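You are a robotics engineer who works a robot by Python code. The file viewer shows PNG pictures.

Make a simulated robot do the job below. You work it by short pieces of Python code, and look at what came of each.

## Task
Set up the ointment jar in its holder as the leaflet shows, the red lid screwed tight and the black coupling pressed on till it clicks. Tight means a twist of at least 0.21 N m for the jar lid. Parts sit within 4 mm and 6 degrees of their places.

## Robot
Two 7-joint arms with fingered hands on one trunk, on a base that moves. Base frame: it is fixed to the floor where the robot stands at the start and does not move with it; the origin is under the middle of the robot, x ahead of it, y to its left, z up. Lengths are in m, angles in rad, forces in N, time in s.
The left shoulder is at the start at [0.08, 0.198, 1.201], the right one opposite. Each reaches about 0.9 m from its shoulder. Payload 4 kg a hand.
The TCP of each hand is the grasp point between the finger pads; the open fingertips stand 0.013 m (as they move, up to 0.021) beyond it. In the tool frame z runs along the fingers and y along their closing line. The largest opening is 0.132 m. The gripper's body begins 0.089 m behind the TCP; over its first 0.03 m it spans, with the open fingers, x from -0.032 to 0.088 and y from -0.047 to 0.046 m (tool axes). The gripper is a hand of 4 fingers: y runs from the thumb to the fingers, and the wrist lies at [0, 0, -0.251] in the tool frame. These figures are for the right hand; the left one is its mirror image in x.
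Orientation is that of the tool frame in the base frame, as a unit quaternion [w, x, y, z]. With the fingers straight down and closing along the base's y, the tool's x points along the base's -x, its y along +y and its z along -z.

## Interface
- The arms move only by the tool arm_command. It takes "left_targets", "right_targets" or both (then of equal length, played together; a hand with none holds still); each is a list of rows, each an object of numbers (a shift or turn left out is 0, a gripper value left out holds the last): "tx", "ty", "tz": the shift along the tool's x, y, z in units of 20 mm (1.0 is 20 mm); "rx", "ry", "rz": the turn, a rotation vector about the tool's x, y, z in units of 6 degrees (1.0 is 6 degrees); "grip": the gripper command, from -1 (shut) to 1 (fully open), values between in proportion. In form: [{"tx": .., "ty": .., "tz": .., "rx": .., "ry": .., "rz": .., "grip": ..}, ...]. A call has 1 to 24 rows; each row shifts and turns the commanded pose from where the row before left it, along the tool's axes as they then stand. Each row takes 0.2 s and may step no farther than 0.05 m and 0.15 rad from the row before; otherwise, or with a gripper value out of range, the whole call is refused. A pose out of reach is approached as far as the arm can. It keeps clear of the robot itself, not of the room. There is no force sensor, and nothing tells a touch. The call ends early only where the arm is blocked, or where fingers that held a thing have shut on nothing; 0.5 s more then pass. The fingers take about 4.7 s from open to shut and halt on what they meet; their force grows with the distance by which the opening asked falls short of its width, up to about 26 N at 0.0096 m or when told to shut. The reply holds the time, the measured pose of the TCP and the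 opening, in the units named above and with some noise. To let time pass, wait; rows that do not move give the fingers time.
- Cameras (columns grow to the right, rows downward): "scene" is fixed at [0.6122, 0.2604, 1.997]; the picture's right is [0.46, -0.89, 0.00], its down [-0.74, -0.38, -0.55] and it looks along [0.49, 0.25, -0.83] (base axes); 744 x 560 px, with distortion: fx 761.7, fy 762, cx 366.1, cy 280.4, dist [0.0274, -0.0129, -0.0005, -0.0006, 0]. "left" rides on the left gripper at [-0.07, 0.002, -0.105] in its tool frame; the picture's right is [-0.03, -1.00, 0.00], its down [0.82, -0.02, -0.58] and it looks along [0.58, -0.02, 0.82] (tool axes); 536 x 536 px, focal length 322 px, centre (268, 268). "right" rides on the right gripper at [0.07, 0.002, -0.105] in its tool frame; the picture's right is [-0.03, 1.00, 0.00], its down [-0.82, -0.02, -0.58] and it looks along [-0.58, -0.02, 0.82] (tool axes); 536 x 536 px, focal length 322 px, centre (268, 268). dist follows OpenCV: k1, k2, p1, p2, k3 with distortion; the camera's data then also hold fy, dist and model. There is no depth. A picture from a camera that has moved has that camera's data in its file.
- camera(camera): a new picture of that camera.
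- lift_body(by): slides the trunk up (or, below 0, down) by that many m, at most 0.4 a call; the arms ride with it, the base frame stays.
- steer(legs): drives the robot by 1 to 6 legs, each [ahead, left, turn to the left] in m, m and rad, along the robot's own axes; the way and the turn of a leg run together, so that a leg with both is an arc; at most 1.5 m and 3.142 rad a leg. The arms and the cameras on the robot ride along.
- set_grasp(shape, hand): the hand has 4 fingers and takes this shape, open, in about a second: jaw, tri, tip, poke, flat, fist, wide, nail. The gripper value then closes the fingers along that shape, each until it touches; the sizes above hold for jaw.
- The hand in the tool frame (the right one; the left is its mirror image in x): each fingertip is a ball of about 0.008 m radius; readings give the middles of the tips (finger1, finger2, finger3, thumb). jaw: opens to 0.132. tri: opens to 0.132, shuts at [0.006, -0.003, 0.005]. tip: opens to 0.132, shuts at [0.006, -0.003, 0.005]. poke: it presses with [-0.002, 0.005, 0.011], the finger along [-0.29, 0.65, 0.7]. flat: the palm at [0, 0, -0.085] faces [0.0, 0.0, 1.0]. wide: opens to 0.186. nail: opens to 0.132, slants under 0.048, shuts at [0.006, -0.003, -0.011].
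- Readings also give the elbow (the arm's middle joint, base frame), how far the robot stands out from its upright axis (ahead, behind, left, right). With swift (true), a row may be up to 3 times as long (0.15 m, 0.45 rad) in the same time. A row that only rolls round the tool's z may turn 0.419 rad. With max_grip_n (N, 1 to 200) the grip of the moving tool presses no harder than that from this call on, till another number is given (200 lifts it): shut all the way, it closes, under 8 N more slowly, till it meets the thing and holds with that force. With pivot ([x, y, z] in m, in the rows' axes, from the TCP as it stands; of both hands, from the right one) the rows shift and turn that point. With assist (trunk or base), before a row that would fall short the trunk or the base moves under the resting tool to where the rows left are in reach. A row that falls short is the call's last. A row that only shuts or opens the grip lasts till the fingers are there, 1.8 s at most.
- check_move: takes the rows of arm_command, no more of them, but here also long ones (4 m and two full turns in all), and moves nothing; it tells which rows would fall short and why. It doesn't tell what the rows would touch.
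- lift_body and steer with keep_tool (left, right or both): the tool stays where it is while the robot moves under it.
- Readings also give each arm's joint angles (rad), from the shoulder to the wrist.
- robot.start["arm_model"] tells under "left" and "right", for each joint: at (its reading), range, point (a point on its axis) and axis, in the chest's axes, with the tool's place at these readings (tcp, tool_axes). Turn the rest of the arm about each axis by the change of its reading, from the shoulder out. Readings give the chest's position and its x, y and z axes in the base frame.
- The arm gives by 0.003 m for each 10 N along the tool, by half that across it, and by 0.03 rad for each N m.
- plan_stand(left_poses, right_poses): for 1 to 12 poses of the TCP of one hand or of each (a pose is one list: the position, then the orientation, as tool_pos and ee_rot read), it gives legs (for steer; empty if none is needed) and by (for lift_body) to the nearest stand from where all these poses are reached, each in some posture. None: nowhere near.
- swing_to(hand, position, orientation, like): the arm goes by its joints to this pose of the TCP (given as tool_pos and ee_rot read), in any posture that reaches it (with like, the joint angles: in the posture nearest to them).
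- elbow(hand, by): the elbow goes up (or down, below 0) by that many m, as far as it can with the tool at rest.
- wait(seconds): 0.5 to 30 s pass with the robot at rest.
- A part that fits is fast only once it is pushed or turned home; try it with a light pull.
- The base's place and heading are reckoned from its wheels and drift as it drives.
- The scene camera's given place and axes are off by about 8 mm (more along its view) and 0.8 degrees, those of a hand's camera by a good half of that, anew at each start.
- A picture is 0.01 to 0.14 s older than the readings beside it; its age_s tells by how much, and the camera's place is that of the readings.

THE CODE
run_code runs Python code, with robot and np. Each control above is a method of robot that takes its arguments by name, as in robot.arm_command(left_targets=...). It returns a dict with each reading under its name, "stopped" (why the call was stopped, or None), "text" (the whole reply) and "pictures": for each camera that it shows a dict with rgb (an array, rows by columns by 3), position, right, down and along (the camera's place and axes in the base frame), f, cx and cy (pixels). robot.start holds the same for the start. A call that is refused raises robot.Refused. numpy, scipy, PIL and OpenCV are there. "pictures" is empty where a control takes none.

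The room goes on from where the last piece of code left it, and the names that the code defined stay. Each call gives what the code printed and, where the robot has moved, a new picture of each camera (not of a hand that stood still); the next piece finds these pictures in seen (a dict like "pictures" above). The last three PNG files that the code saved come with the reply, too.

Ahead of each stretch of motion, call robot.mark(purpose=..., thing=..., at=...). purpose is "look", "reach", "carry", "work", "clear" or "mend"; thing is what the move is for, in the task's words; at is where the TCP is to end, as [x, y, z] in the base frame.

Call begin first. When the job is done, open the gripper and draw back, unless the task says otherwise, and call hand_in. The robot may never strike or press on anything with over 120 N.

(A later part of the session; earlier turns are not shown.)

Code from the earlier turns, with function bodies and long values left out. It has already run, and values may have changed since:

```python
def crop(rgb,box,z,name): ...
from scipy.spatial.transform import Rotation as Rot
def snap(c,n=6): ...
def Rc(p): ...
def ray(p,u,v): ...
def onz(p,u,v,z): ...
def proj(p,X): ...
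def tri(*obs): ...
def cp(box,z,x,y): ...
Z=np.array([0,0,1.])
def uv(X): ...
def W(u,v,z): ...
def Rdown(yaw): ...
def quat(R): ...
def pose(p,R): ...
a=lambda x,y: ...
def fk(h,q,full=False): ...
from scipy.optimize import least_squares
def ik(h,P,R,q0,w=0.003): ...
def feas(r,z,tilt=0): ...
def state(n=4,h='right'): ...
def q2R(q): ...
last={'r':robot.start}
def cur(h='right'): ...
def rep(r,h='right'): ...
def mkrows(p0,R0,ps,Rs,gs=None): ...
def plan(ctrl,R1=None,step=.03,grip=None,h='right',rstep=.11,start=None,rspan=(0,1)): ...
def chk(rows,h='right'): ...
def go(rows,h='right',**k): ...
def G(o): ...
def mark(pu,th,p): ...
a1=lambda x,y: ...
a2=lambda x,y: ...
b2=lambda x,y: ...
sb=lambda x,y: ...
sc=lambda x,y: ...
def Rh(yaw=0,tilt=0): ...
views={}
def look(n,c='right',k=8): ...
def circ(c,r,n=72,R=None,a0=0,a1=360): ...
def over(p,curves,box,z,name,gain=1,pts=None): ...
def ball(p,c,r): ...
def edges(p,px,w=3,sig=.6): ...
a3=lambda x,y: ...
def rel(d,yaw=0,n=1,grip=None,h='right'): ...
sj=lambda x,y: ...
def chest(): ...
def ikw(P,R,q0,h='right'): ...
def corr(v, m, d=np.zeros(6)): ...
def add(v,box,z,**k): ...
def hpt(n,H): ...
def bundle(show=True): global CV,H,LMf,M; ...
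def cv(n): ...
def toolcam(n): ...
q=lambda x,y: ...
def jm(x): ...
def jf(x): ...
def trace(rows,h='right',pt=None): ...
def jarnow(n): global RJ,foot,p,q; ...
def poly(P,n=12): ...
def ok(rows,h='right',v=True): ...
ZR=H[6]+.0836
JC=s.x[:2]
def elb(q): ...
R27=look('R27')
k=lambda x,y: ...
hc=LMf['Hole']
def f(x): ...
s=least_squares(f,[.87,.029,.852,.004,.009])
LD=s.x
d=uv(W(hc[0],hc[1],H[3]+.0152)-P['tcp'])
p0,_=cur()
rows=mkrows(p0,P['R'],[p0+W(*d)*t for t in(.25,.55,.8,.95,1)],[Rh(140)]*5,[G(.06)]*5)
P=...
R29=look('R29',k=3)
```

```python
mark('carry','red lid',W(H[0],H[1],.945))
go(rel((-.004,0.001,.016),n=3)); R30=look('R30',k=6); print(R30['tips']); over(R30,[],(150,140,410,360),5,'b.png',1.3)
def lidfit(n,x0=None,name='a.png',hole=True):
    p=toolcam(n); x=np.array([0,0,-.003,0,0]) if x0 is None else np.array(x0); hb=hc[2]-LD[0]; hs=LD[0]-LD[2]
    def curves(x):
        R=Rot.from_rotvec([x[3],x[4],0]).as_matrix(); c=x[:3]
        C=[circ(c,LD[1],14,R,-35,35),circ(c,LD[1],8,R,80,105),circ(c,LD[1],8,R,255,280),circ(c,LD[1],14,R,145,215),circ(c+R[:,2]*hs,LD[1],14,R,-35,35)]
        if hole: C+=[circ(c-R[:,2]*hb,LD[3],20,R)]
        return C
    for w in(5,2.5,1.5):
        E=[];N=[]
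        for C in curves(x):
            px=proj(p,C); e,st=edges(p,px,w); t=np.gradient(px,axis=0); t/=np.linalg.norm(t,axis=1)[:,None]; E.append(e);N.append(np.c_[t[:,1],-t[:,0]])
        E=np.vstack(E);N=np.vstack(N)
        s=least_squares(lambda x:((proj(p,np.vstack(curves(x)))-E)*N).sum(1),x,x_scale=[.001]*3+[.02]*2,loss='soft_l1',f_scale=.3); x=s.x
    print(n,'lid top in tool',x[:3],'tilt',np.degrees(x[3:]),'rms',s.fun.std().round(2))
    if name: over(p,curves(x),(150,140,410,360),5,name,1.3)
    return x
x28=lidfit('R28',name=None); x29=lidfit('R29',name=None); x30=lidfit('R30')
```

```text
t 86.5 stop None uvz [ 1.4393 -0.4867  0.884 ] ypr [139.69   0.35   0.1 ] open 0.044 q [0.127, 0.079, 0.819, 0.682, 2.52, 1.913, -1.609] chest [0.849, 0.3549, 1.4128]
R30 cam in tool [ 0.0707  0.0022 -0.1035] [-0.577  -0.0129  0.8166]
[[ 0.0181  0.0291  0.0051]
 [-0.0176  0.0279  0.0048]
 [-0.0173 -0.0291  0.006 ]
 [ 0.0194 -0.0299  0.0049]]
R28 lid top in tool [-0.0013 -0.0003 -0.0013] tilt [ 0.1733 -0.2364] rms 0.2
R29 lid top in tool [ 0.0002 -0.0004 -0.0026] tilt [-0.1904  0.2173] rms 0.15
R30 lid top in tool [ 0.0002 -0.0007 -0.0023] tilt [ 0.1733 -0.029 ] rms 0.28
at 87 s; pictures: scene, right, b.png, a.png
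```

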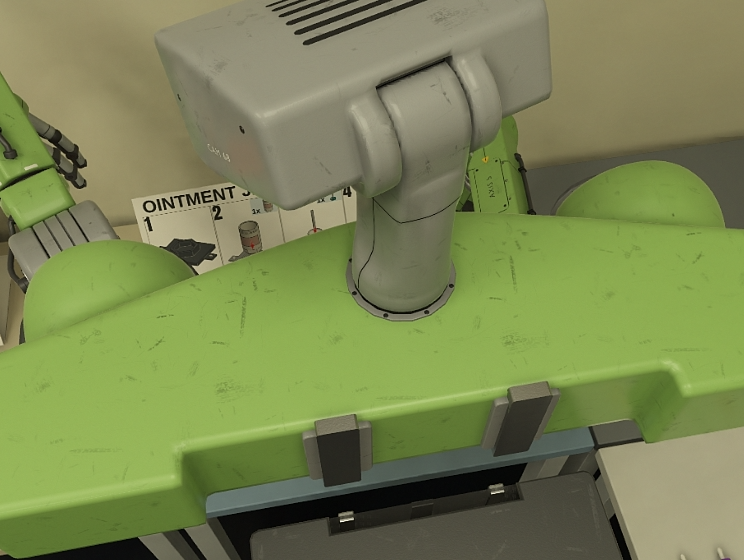

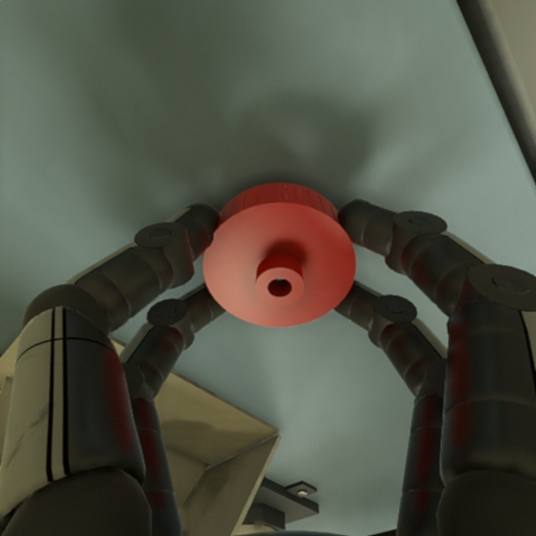

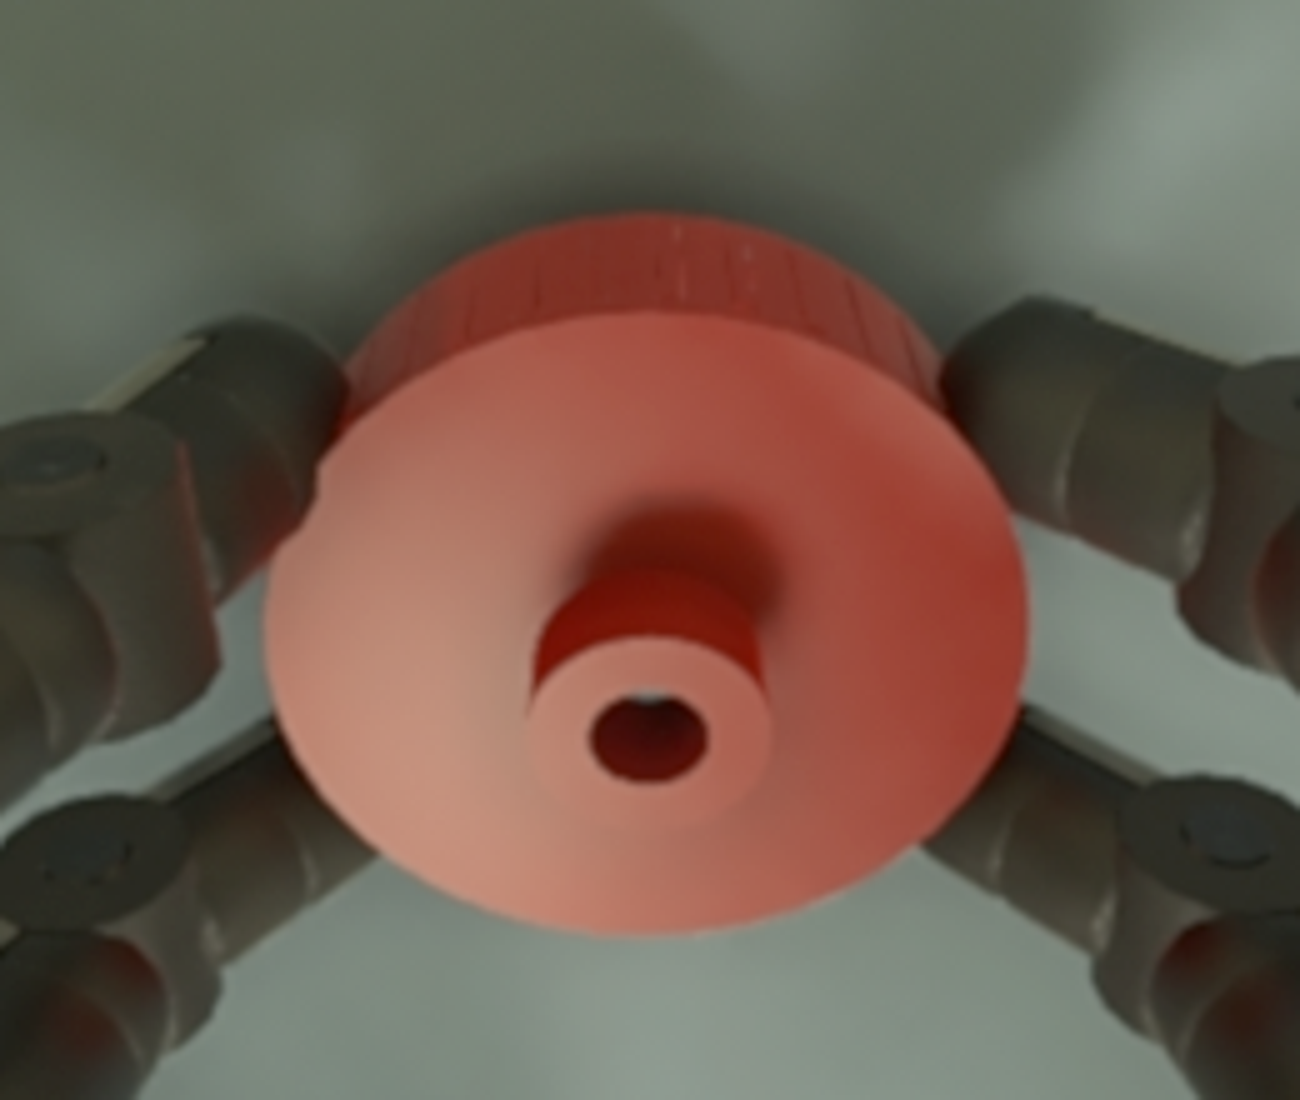

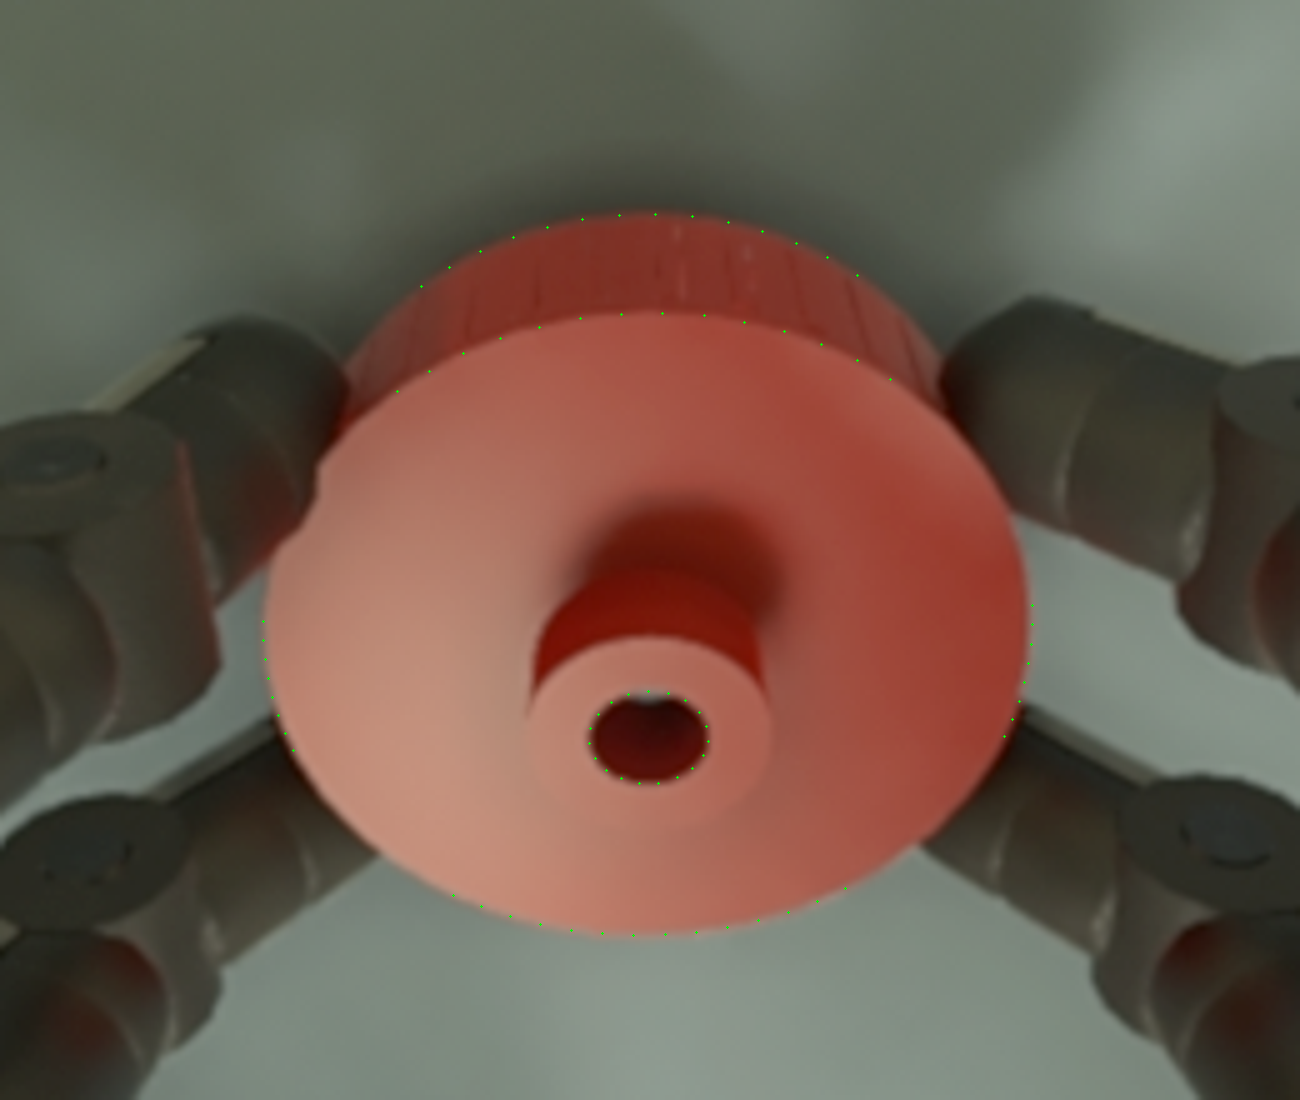

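```python
bundle(False)
L0_=W(*LMf['Leaf']); e1=W(-.047,.9989,0); e2=W(*LMf['Dot1'])-L0_; e2-=e1*(e2@e1); e2/=np.linalg.norm(e2)
HP=np.array([[x,y,z] for x in(-.035,.035) for y in(-.068,.068) for z in(-.03,-.08)]+[[x,y,.015] for x in(-.03,.03) for y in(-.04,.04)]+[[x,y,z] for x in(-.04,.095) for y in(-.047,.047) for z in(-.089,-.14)])
def trace2(rows,h='right'):
    pp,RR=cur(h); qq=last['r'][h+'_joint angles']
    for w in rows:
        pp=pp+RR@np.array([w.get(k,0) for k in('tx','ty','tz')])*.02; RR=RR@Rot.from_rotvec(np.radians(6)*np.array([w.get(k,0) for k in('rx','ry','rz')])).as_matrix()
        qq,e=ikw(pp,RR,qq,h); X=pp+HP@RR.T-L0_; dl=np.linalg.norm(X-np.outer(np.clip(X@e1,0,.43),e1)-np.outer(np.clip(X@e2,0,.31),e2),axis=1).min()
        print(uv(pp).round(3),qq.round(2),round(e,3),'elb',elb(qq),'leaf',round(dl,3))
T2=W(*LMf['Tip2']); Rl=Rh(210); tg=T2+Z*.024-Rl@np.r_[x30[:2],0]
rows=plan([W(1.40,-.48,.95),W(1.30,-.44,1.015),W(1.245,-.32,1.036),tg],Rl,step=.026); print(len(rows)); ok(rows); trace2(rows)
p0,R0_=cur()
ok(mkrows(p0,R0_,[W(1.3,-.43,1.01),tg,tg-Z*.08,tg-Z*.08,tg-Z*.08,tg-Z*.08],[Rh(170),Rl,Rh(230),Rh(130),Rh(30),Rh(-85)]))
```

```text
20
every row is in reach
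right fingertips at the last pose, as now bent (base frame): [[1.145, 0.534, 1.024], [1.131, 0.501, 1.024], [1.077, 0.523, 1.024], [1.091, 0.558, 1.024]]
[ 1.433 -0.486  0.894] [ 0.12  0.04  0.87  0.7   2.5   1.96 -1.66] 0.0 elb [ 0.041 -0.134] leaf 0.063
[ 1.425 -0.484  0.906] [ 0.12 -0.01  0.93  0.72  2.47  2.01 -1.73] 0.0 elb [ 0.032 -0.133] leaf 0.058
[ 1.416 -0.482  0.919] [ 0.12 -0.08  1.01  0.75  2.44  2.06 -1.81] 0.0 elb [ 0.021 -0.131] leaf 0.053
[ 1.404 -0.479  0.934] [ 0.12 -0.15  1.09  0.78  2.41  2.12 -1.9 ] 0.0 elb [ 0.008 -0.13 ] leaf 0.039
[ 1.39  -0.474  0.949] [ 0.11 -0.24  1.18  0.81  2.37  2.18 -1.99] 0.0 elb [-0.006 -0.129] leaf 0.034
[ 1.374 -0.469  0.964] [ 0.1  -0.33  1.28  0.85  2.34  2.24 -2.08] 0.0 elb [-0.022 -0.128] leaf 0.029
[ 1.356 -0.463  0.978] [ 0.09 -0.44  1.37  0.89  2.31  2.29 -2.18] 0.0 elb [-0.039 -0.128] leaf 0.043
[ 1.337 -0.454  0.991] [ 0.07 -0.55  1.46  0.94  2.28  2.33 -2.26] 0.0 elb [-0.057 -0.129] leaf 0.032
[ 1.319 -0.442  1.002] [ 0.04 -0.67  1.54  0.99  2.25  2.37 -2.33] 0.0 elb [-0.075 -0.132] leaf 0.036
[ 1.301 -0.426  1.012] [-0.01 -0.77  1.6   1.05  2.23  2.4  -2.38] 0.0 elb [-0.091 -0.14 ] leaf 0.043
[ 1.287 -0.406  1.019] [-0.07 -0.85  1.64  1.1   2.22  2.42 -2.41] 0.0 elb [-0.103 -0.15 ] leaf 0.055
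[ 1.275 -0.385  1.025] [-0.14 -0.91  1.66  1.15  2.2   2.44 -2.43] 0.0 elb [-0.112 -0.164] leaf 0.07
[ 1.265 -0.363  1.028] [-0.21 -0.93  1.66  1.19  2.18  2.46 -2.45] 0.0 elb [-0.117 -0.179] leaf 0.082
[ 1.254 -0.342  1.03 ] [-0.29 -0.95  1.66  1.21  2.17  2.48 -2.46] 0.0 elb [-0.12  -0.195] leaf 0.083
[ 1.244 -0.322  1.032] [-0.36 -0.96  1.66  1.23  2.16  2.49 -2.46] 0.0 elb [-0.12 -0.21] leaf 0.09
[ 1.235 -0.303  1.032] [-0.43 -0.97  1.66  1.24  2.16  2.49 -2.45] 0.0 elb [-0.12  -0.224] leaf 0.096
[ 1.226 -0.286  1.032] [-0.5  -0.97  1.66  1.24  2.16  2.49 -2.44] 0.0 elb [-0.118 -0.236] leaf 0.102
[ 1.218 -0.271  1.031] [-0.56 -0.96  1.65  1.24  2.16  2.49 -2.44] 0.0 elb [-0.115 -0.247] leaf 0.108
[ 1.212 -0.259  1.031] [-0.6  -0.95  1.65  1.23  2.16  2.49 -2.43] 0.0 elb [-0.112 -0.256] leaf 0.112
[ 1.206 -0.248  1.03 ] [-0.64 -0.95  1.64  1.23  2.16  2.49 -2.43] 0.0 elb [-0.108 -0.262] leaf 0.116
every row is in reach
right fingertips at the last pose, as now bent (base frame): [[1.121, 0.561, 0.944], [1.145, 0.534, 0.944], [1.102, 0.495, 0.944], [1.077, 0.522, 0.944]]
at 87 s; pictures: scene
```

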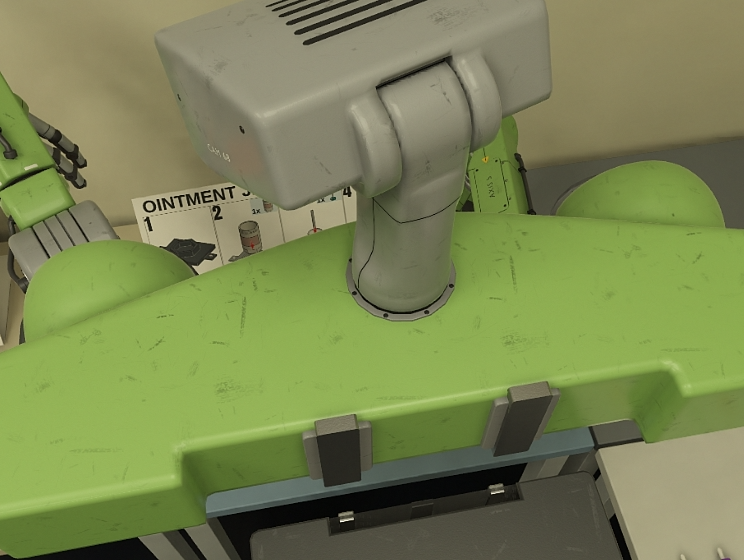

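```python
Rl=Rh(228); tg=T2+Z*.024-Rl@np.r_[x30[:2],0]
P=cv('R30')
rows=plan([W(1.40,-.48,.95),W(1.30,-.437,1.015),W(1.245,-.32,1.036),tg],Rl,step=.025,rspan=(.2,1),start=(P['tcp'],P['R']))
if ok(rows):
    go(rows); R31=look('R31'); x31=lidfit('R31',x30,None)
    over(R31,[],(160,40,400,330),4.5,'a.png',1.6)
```

```text
every row is in reach
right fingertips at the last pose, as now bent (base frame): [[1.142, 0.545, 1.024], [1.138, 0.509, 1.024], [1.08, 0.514, 1.024], [1.083, 0.551, 1.024]]
t 91.5 stop None uvz [ 1.2066 -0.2472  1.0283] ypr [-131.72    0.07   -0.25] open 0.0443 q [-0.642, -0.92, 1.597, 1.269, 2.131, 2.536, -2.782] chest [0.8484, 0.3536, 1.4124]
R31 cam in tool [ 0.0689  0.0018 -0.1059] [-0.5785 -0.0125  0.8156]
R31 lid top in tool [ 0.0001 -0.0008 -0.0022] tilt [-0.2126  0.2754] rms 0.41
at 91 s; pictures: scene, right, a.png
```

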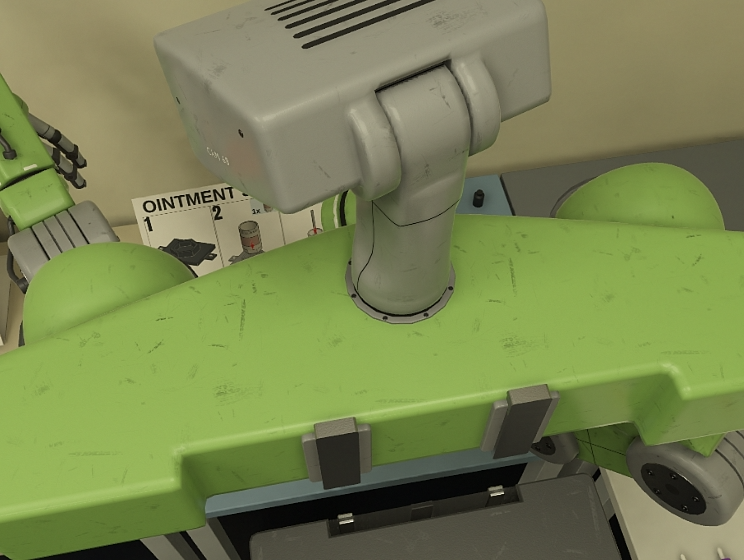

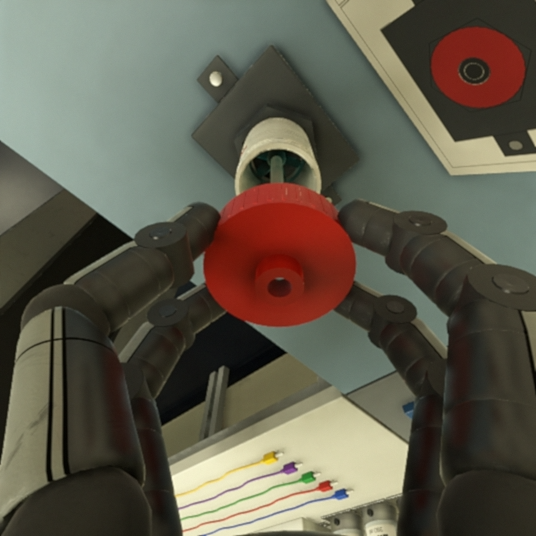

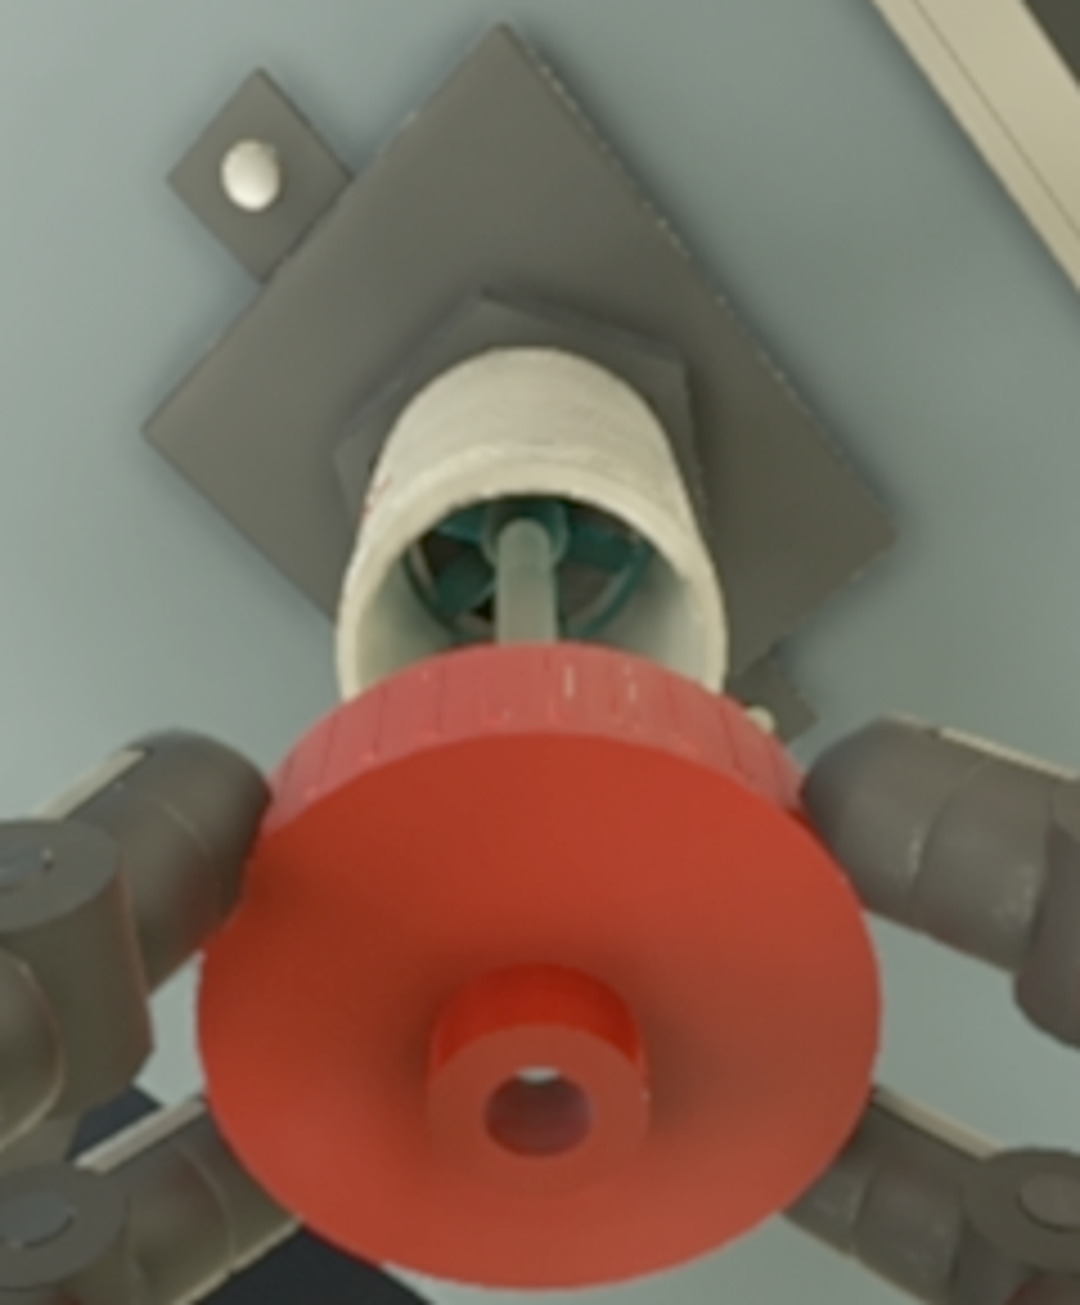

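```python
def blob(p,x,y,r=7,dark=False):
    g=p['rgb'].astype(float).mean(2); g=-g if dark else g
    for i in range(3):
        x0,y0=int(round(x)),int(round(y)); yy,xx=np.mgrid[y0-r:y0+r+1,x0-r:x0+r+1]; w=g[yy,xx]; m=(xx-x)**2+(yy-y)**2<=r*r
        lo,hi=np.percentile(w[m],10),np.percentile(w[m],85); w=np.clip((w-lo)/(hi-lo)*2.5-.5,0,1)*m; x,y=(w*xx).sum()/w.sum(),(w*yy).sum()/w.sum()
    return x+.5,y+.5
add('R31',(160,40),4.5,pfl=(500,27),sl=(251,176),pnl=(143,431),pfr=(898,538),o60=(484,300),o0=(684,365),o120=(335,455))
print(blob(R31,516,145,8)); add('R31',(0,0),1,Dot1=blob(R31,516,145,8))
bundle(False); print(M,LMf['Tip2'],H[:2])
def lidoff(n,x):
    P=cv(n); c=P['tcp']+P['R']@x[:3]; e=uv(W(*LMf['Tip2'])-c); print('lid top',uv(c),'tip-lid',e,'axis',uv(P['R']@Rot.from_rotvec([x[3],x[4],0]).as_matrix()[:,2])); return e
x31=lidfit('R31',x30,None); e=lidoff('R31',x31); T2=W(*LMf['Tip2'])
over(cv('R31'),[np.array([T2-Z*h+s*.0038*cv('R31')['right'] for h in np.arange(0,.11,.004)]) for s in(-1,1)]+[circ(W(*JC,ZR),.0263)],(220,110,340,310),6.5,'a.png',1.6)
```

```text
(np.float64(515.7505561047949), np.float64(145.43743821057834))
[ 0.0058 -0.0036  0.0014  0.0098 -0.0097  0.005  -0.0006] [ 1.2062 -0.2476  1.0056] [ 1.2064 -0.2478]
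R31 lid top in tool [-0.     -0.0009 -0.002 ] tilt [-0.2274  0.2568] rms 0.41
lid top [ 1.2054 -0.2474  1.0312] tip-lid [ 0.0008 -0.0002 -0.0256] axis [ 0.0035  0.0024 -1.    ]
at 91 s; pictures: a.png
```

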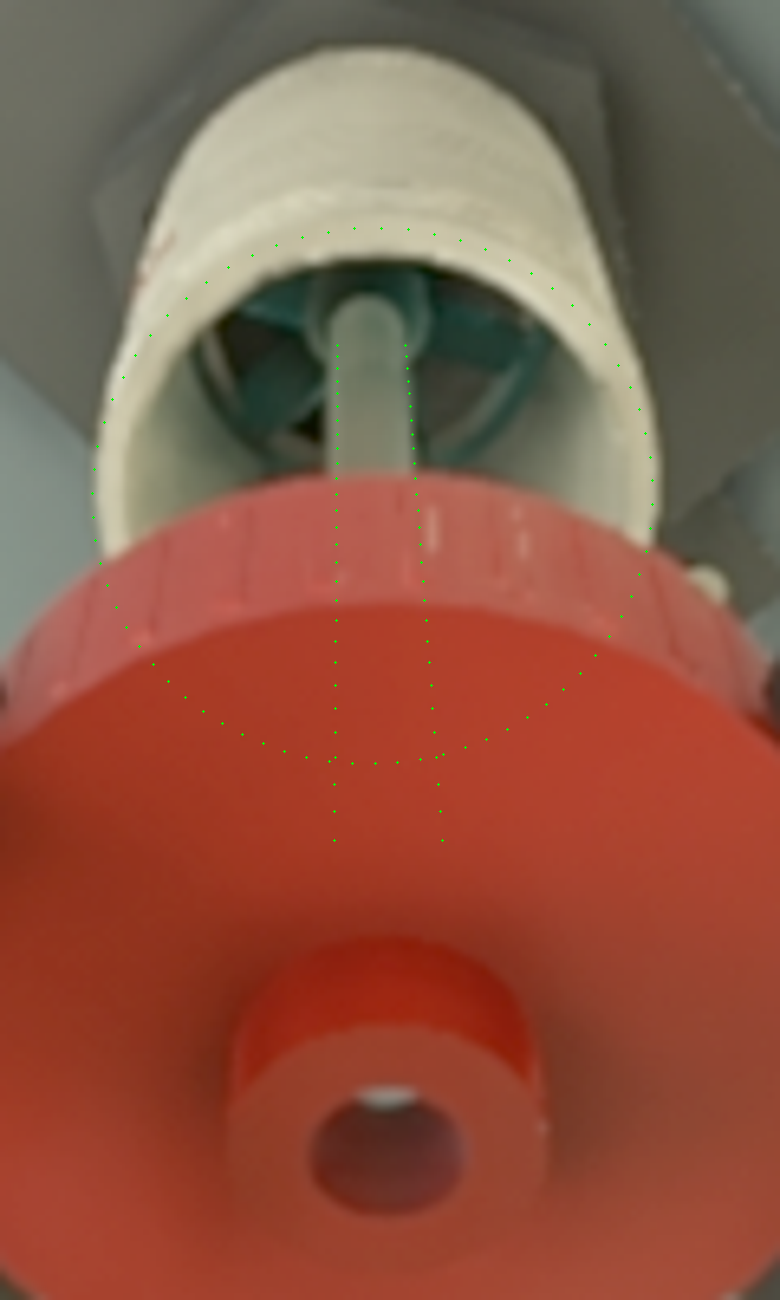

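```python
go(rel((.0005,.0001,-.012),n=2)+rel((0,0,-.009),n=2)+rel((0,0,-.006),n=2))
R32=look('R32'); x32=lidfit('R32',x30,None,hole=False); e=lidoff('R32',x32)
over(R32,[],(190,110,370,335),5.5,'a.png',1.6)
```

```text
t 93.2 stop None uvz [ 1.2067 -0.2483  1.0027] ypr [-131.72    0.17    0.16] open 0.0441 q [-0.648, -0.866, 1.473, 1.316, 2.173, 2.475, -2.73] chest [0.8469, 0.3536, 1.4096]
R32 cam in tool [ 0.0701  0.002  -0.1036] [-0.5764 -0.0138  0.8171]
R32 lid top in tool [-0.0001 -0.0008 -0.0016] tilt [-0.114  -0.2743] rms 0.31
lid top [ 1.2062 -0.248   1.0038] tip-lid [-0.0001  0.0004  0.0018] axis [ 0.0031 -0.0044 -1.    ]
at 93 s; pictures: scene, right, a.png
```

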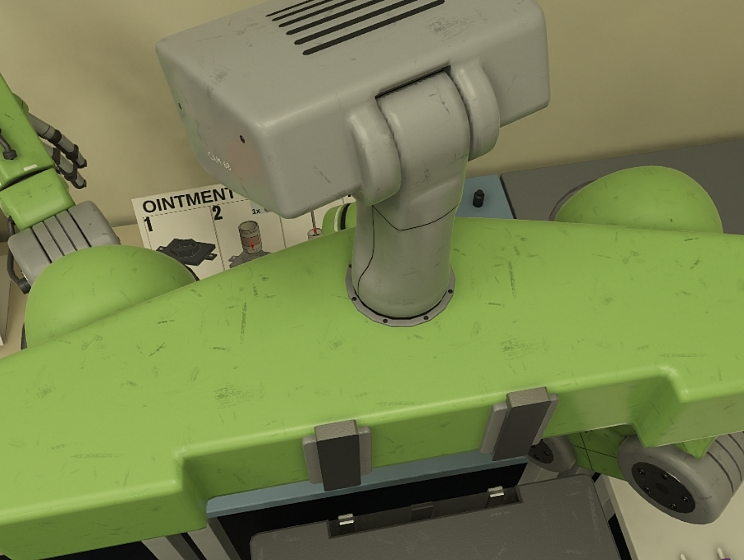

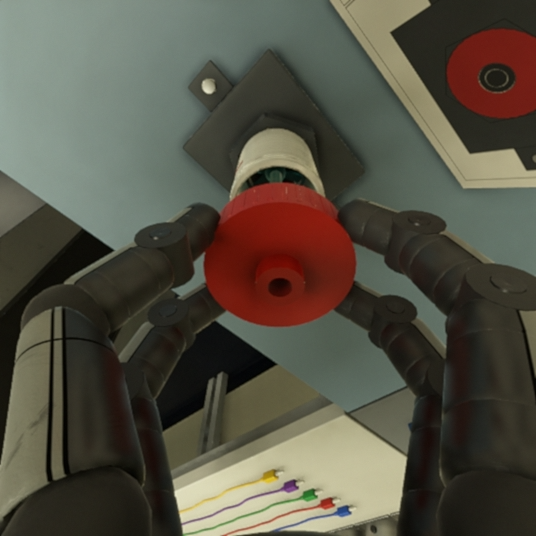

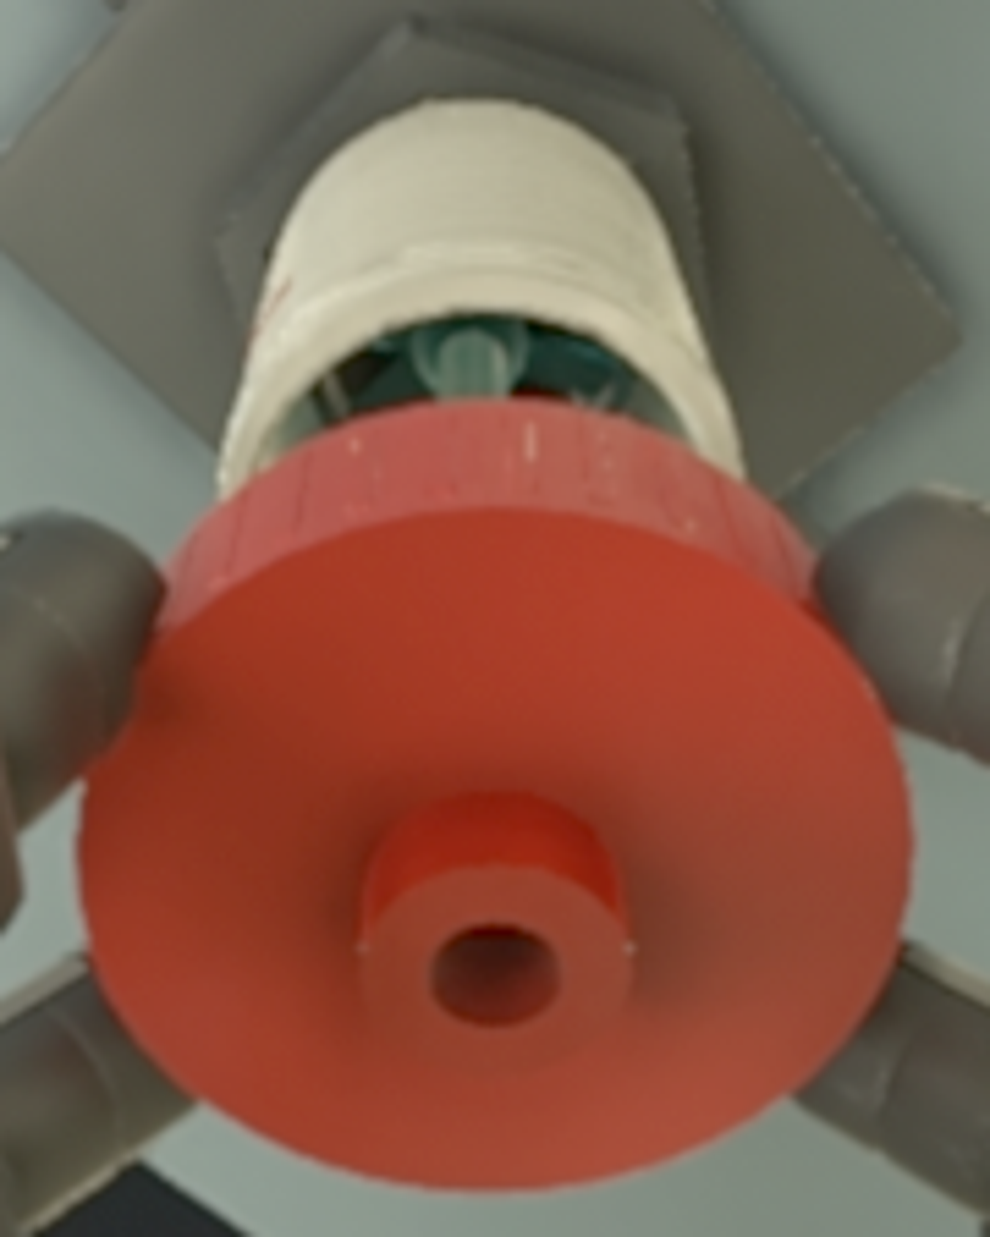

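```python
go(rel((0,.0002,-.008),n=2)+rel((-.0002,0,-.027),n=3)+rel((0,0,-.005)))
R33=look('R33'); x33=lidfit('R33',x30,None,hole=False); e=lidoff('R33',x33)
over(R33,[],(160,50,400,400),3.8,'a.png',1.6)
```

```text
t 94.9 stop None uvz [ 1.2068 -0.2477  0.9617] ypr [-131.72    0.09    0.24] open 0.044 q [-0.648, -0.805, 1.319, 1.337, 2.267, 2.344, -2.635] chest [0.8469, 0.3536, 1.4098]
R33 cam in tool [ 0.0699  0.0021 -0.1058] [-0.5762 -0.015   0.8172]
R33 lid top in tool [-0.0004 -0.0008 -0.0013] tilt [-0.1421 -0.9175] rms 0.33
lid top [ 1.2061 -0.2476  0.9636] tip-lid [0.0001 0.0001 0.042 ] axis [-0.0041 -0.0146 -0.9999]
at 95 s; pictures: scene, right, a.png
```

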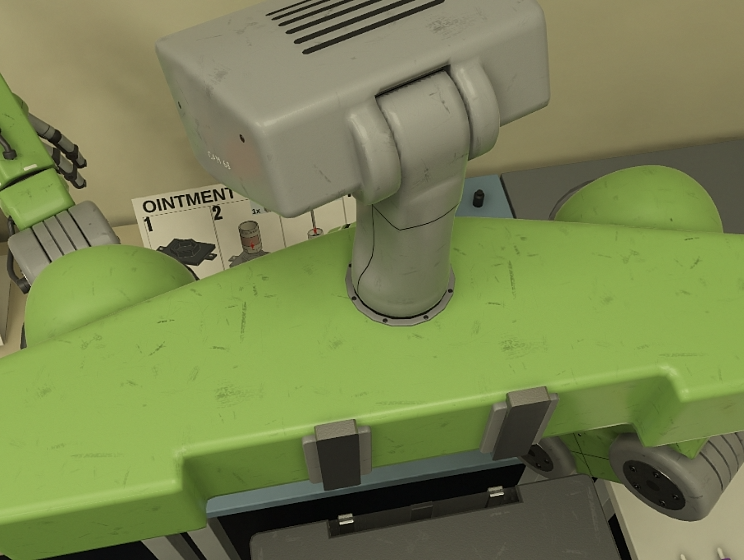

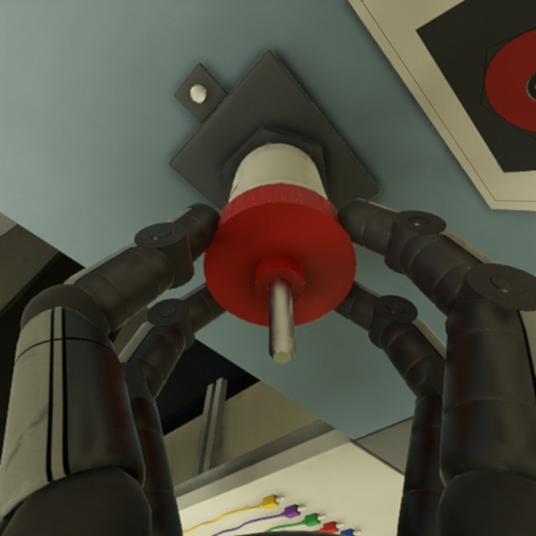

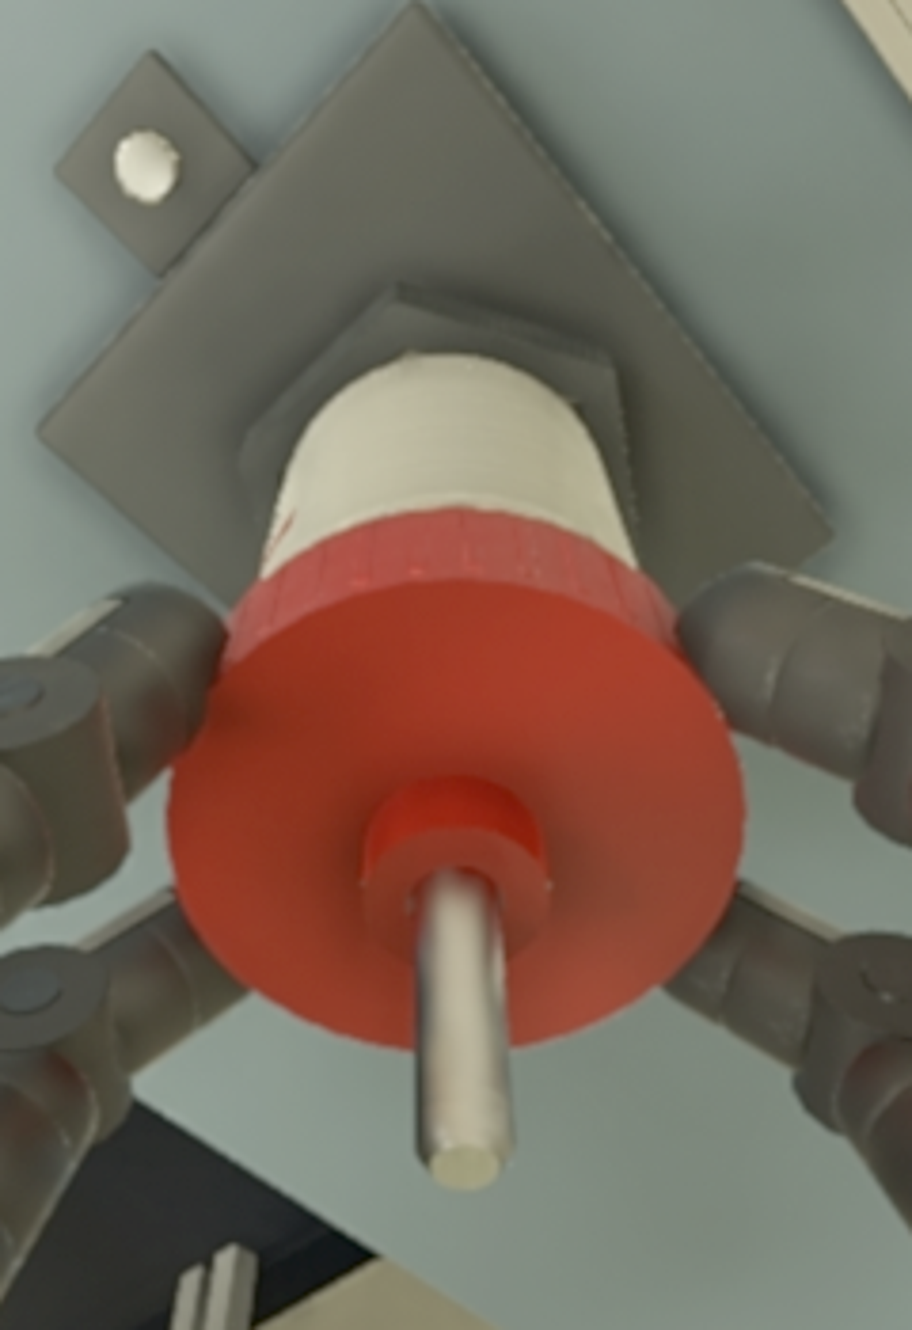

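```python
def lidpx(n):
    p=toolcam(n); c=x30[:3]; I=np.eye(3); out=[]
    for C in(circ(c,LD[1],14,I,-25,25),circ(c+[0,0,LD[0]-LD[2]],LD[1],14,I,-25,25),circ(c,LD[1],8,I,145,160),circ(c,LD[1],8,I,200,215),circ(c,LD[1],8,I,80,100),circ(c,LD[1],8,I,260,280)):
        px=proj(p,C); e,st=edges(p,px,5); out.append((e-px).mean(0))
    out=np.array(out); r=np.r_[out[:4,1],out[4:,0]]; print(n,'lid px shift (near top, near bottom, far, far, sides)',r.round(2)); return r
b0=lidpx('R33')
go(rel((-.0001,0,-.008),yaw=14,n=3)); R34=look('R34',k=4); b=lidpx('R34'); lidoff('R34',x30)
i=0
while (b-b0)[:2].mean()<.6 and i<3:
    go(rel((0,0,-.0025))); n='R35%d'%i; look(n,k=4); b=lidpx(n); lidoff(n,x30); i+=1
over(views[list(views)[-1]],[],(160,50,400,420),3.6,'a.png',1.6)
```

```text
R33 lid px shift (near top, near bottom, far, far, sides) [-0.01  0.84 -0.12 -0.09 -0.95  0.53]
t 96.0 stop None uvz [ 1.2063 -0.2471  0.9556] ypr [-117.86    0.25   -0.06] open 0.044 q [-0.642, -0.815, 1.328, 1.309, 2.311, 2.288, -2.843] chest [0.8468, 0.3535, 1.4098]
R34 cam in tool [ 0.0687  0.0023 -0.104 ] [-0.5748 -0.014   0.8182]
R34 lid px shift (near top, near bottom, far, far, sides) [ 0.03  0.96 -0.08 -0.01 -0.9   0.54]
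lid top [ 1.2059 -0.2473  0.9575] tip-lid [ 0.0003 -0.0003  0.048 ] axis [-0.0008  0.0066 -1.    ]
t 96.7 stop None uvz [ 1.2062 -0.2468  0.9525] ypr [-117.93    0.41   -0.05] open 0.044 q [-0.642, -0.812, 1.319, 1.311, 2.316, 2.281, -2.834] chest [0.847, 0.3535, 1.4098]
R350 cam in tool [ 0.0691  0.0021 -0.1038] [-0.5796 -0.0138  0.8149]
R350 lid px shift (near top, near bottom, far, far, sides) [ 0.06  0.96 -0.05 -0.07 -0.92  0.53]
lid top [ 1.2057 -0.2469  0.9544] tip-lid [ 0.0005 -0.0006  0.0511] axis [-0.0004  0.0063 -1.    ]
t 97.4 stop None uvz [ 1.2061 -0.2476  0.952 ] ypr [-117.93    0.48    0.04] open 0.0446 q [-0.642, -0.81, 1.316, 1.311, 2.32, 2.276, -2.833] chest [0.8482, 0.3536, 1.4103]
R351 cam in tool [ 0.0696  0.0021 -0.1038] [-0.5791 -0.0146  0.8152]
R351 lid px shift (near top, near bottom, far, far, sides) [ 0.28  1.38  0.53  0.51 -0.58  0.3 ]
lid top [ 1.2056 -0.2474  0.9539] tip-lid [ 0.0005 -0.0001  0.0516] axis [ 0.0014  0.0071 -1.    ]
t 98.1 stop None uvz [ 1.2062 -0.2475  0.9516] ypr [-117.93    0.48    0.04] open 0.0443 q [-0.641, -0.806, 1.312, 1.311, 2.321, 2.274, -2.831] chest [0.8478, 0.3531, 1.4103]
R352 cam in tool [ 0.0695  0.0037 -0.1044] [-0.5784 -0.0144  0.8156]
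R352 lid px shift (near top, near bottom, far, far, sides) [ 1.13  1.86  1.24  1.26 -0.38  0.03]
lid top [ 1.2065 -0.2477  0.9538] tip-lid [-0.0003  0.0002  0.0518] axis [ 0.0018  0.0073 -1.    ]
at 98 s; pictures: scene, right, a.png
```

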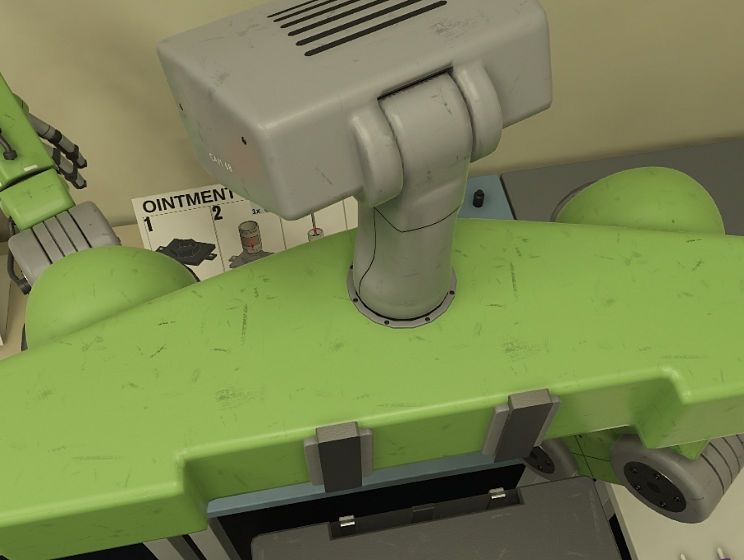

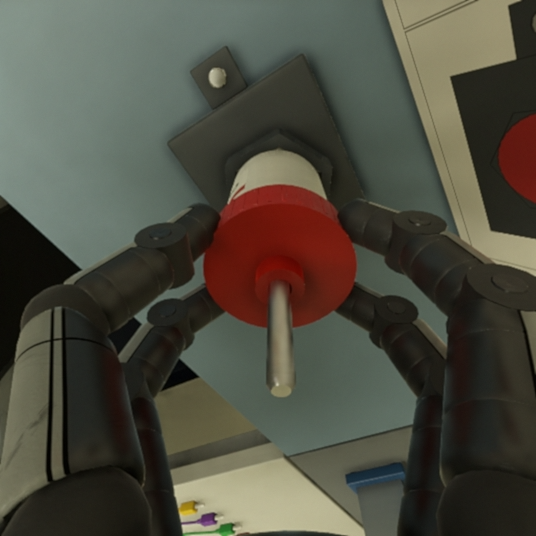

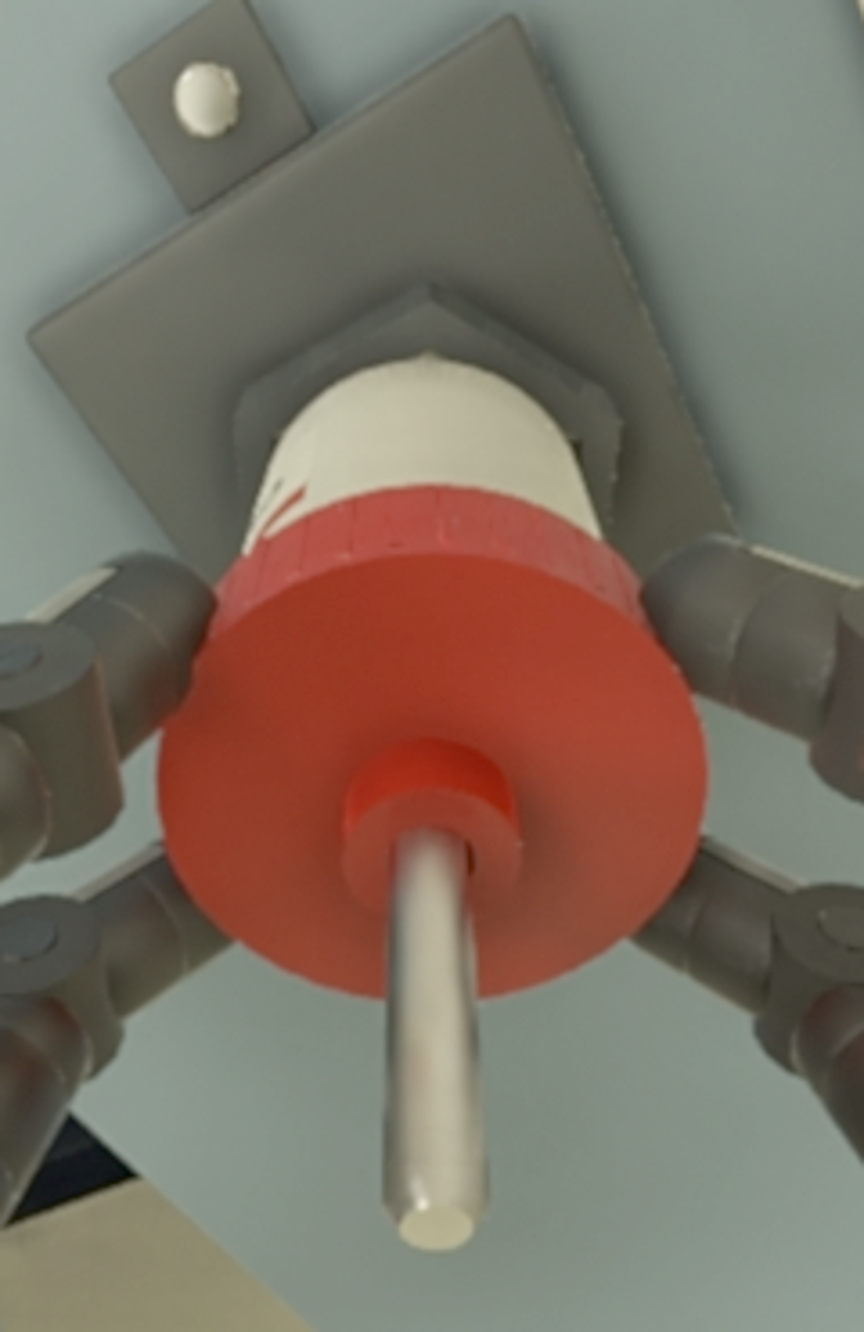

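```python
mark('work','red lid',W(H[0],H[1],.947))
def turn(deg,dz=0,step=8,grip=None):
    n=int(np.ceil(abs(deg)/step)); rows=[dict(rz=deg/n/6,tz=dz/n/.02) for i in range(n)]
    if grip is not None: rows[0]['grip']=grip
    return go(rows,pivot=[0,-.0008,0])
rows=[dict(rz=4/6,tz=-.001/.02)]+[dict(rz=8/6,tz=0) for i in range(14)]
if ok(rows):
    go(rows,pivot=[0,-.0008,0]); R36=look('R36',k=6); lidpx('R36'); lidoff('R36',x30); print(R36['tips'])
    over(R36,[],(160,50,400,420),3.6,'a.png',1.6)
```

```text
every row is in reach
right fingertips at the last pose, as now bent (base frame): [[1.12, 0.497, 0.943], [1.086, 0.509, 0.944], [1.103, 0.564, 0.943], [1.138, 0.552, 0.943]]
t 101.6 stop None uvz [ 1.206  -0.2471  0.9507] ypr [125.99   0.1   -0.13] open 0.0452 q [-0.648, -0.609, 0.977, 1.564, 2.157, 2.498, -0.963] chest [0.8481, 0.3539, 1.4102]
R36 cam in tool [ 0.0692  0.0028 -0.1034] [-0.5776 -0.0144  0.8162]
R36 lid px shift (near top, near bottom, far, far, sides) [1.47 1.69 1.21 0.87 0.17 0.14]
lid top [ 1.2059 -0.2469  0.9524] tip-lid [ 0.0002 -0.0007  0.0532] axis [ 0.0054  0.0026 -1.    ]
[[ 0.0181  0.0291  0.0051]
 [-0.0173  0.0273  0.0044]
 [-0.018  -0.0297  0.0059]
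 [ 0.0187 -0.0292  0.0036]]
at 102 s; pictures: scene, right, a.png
```

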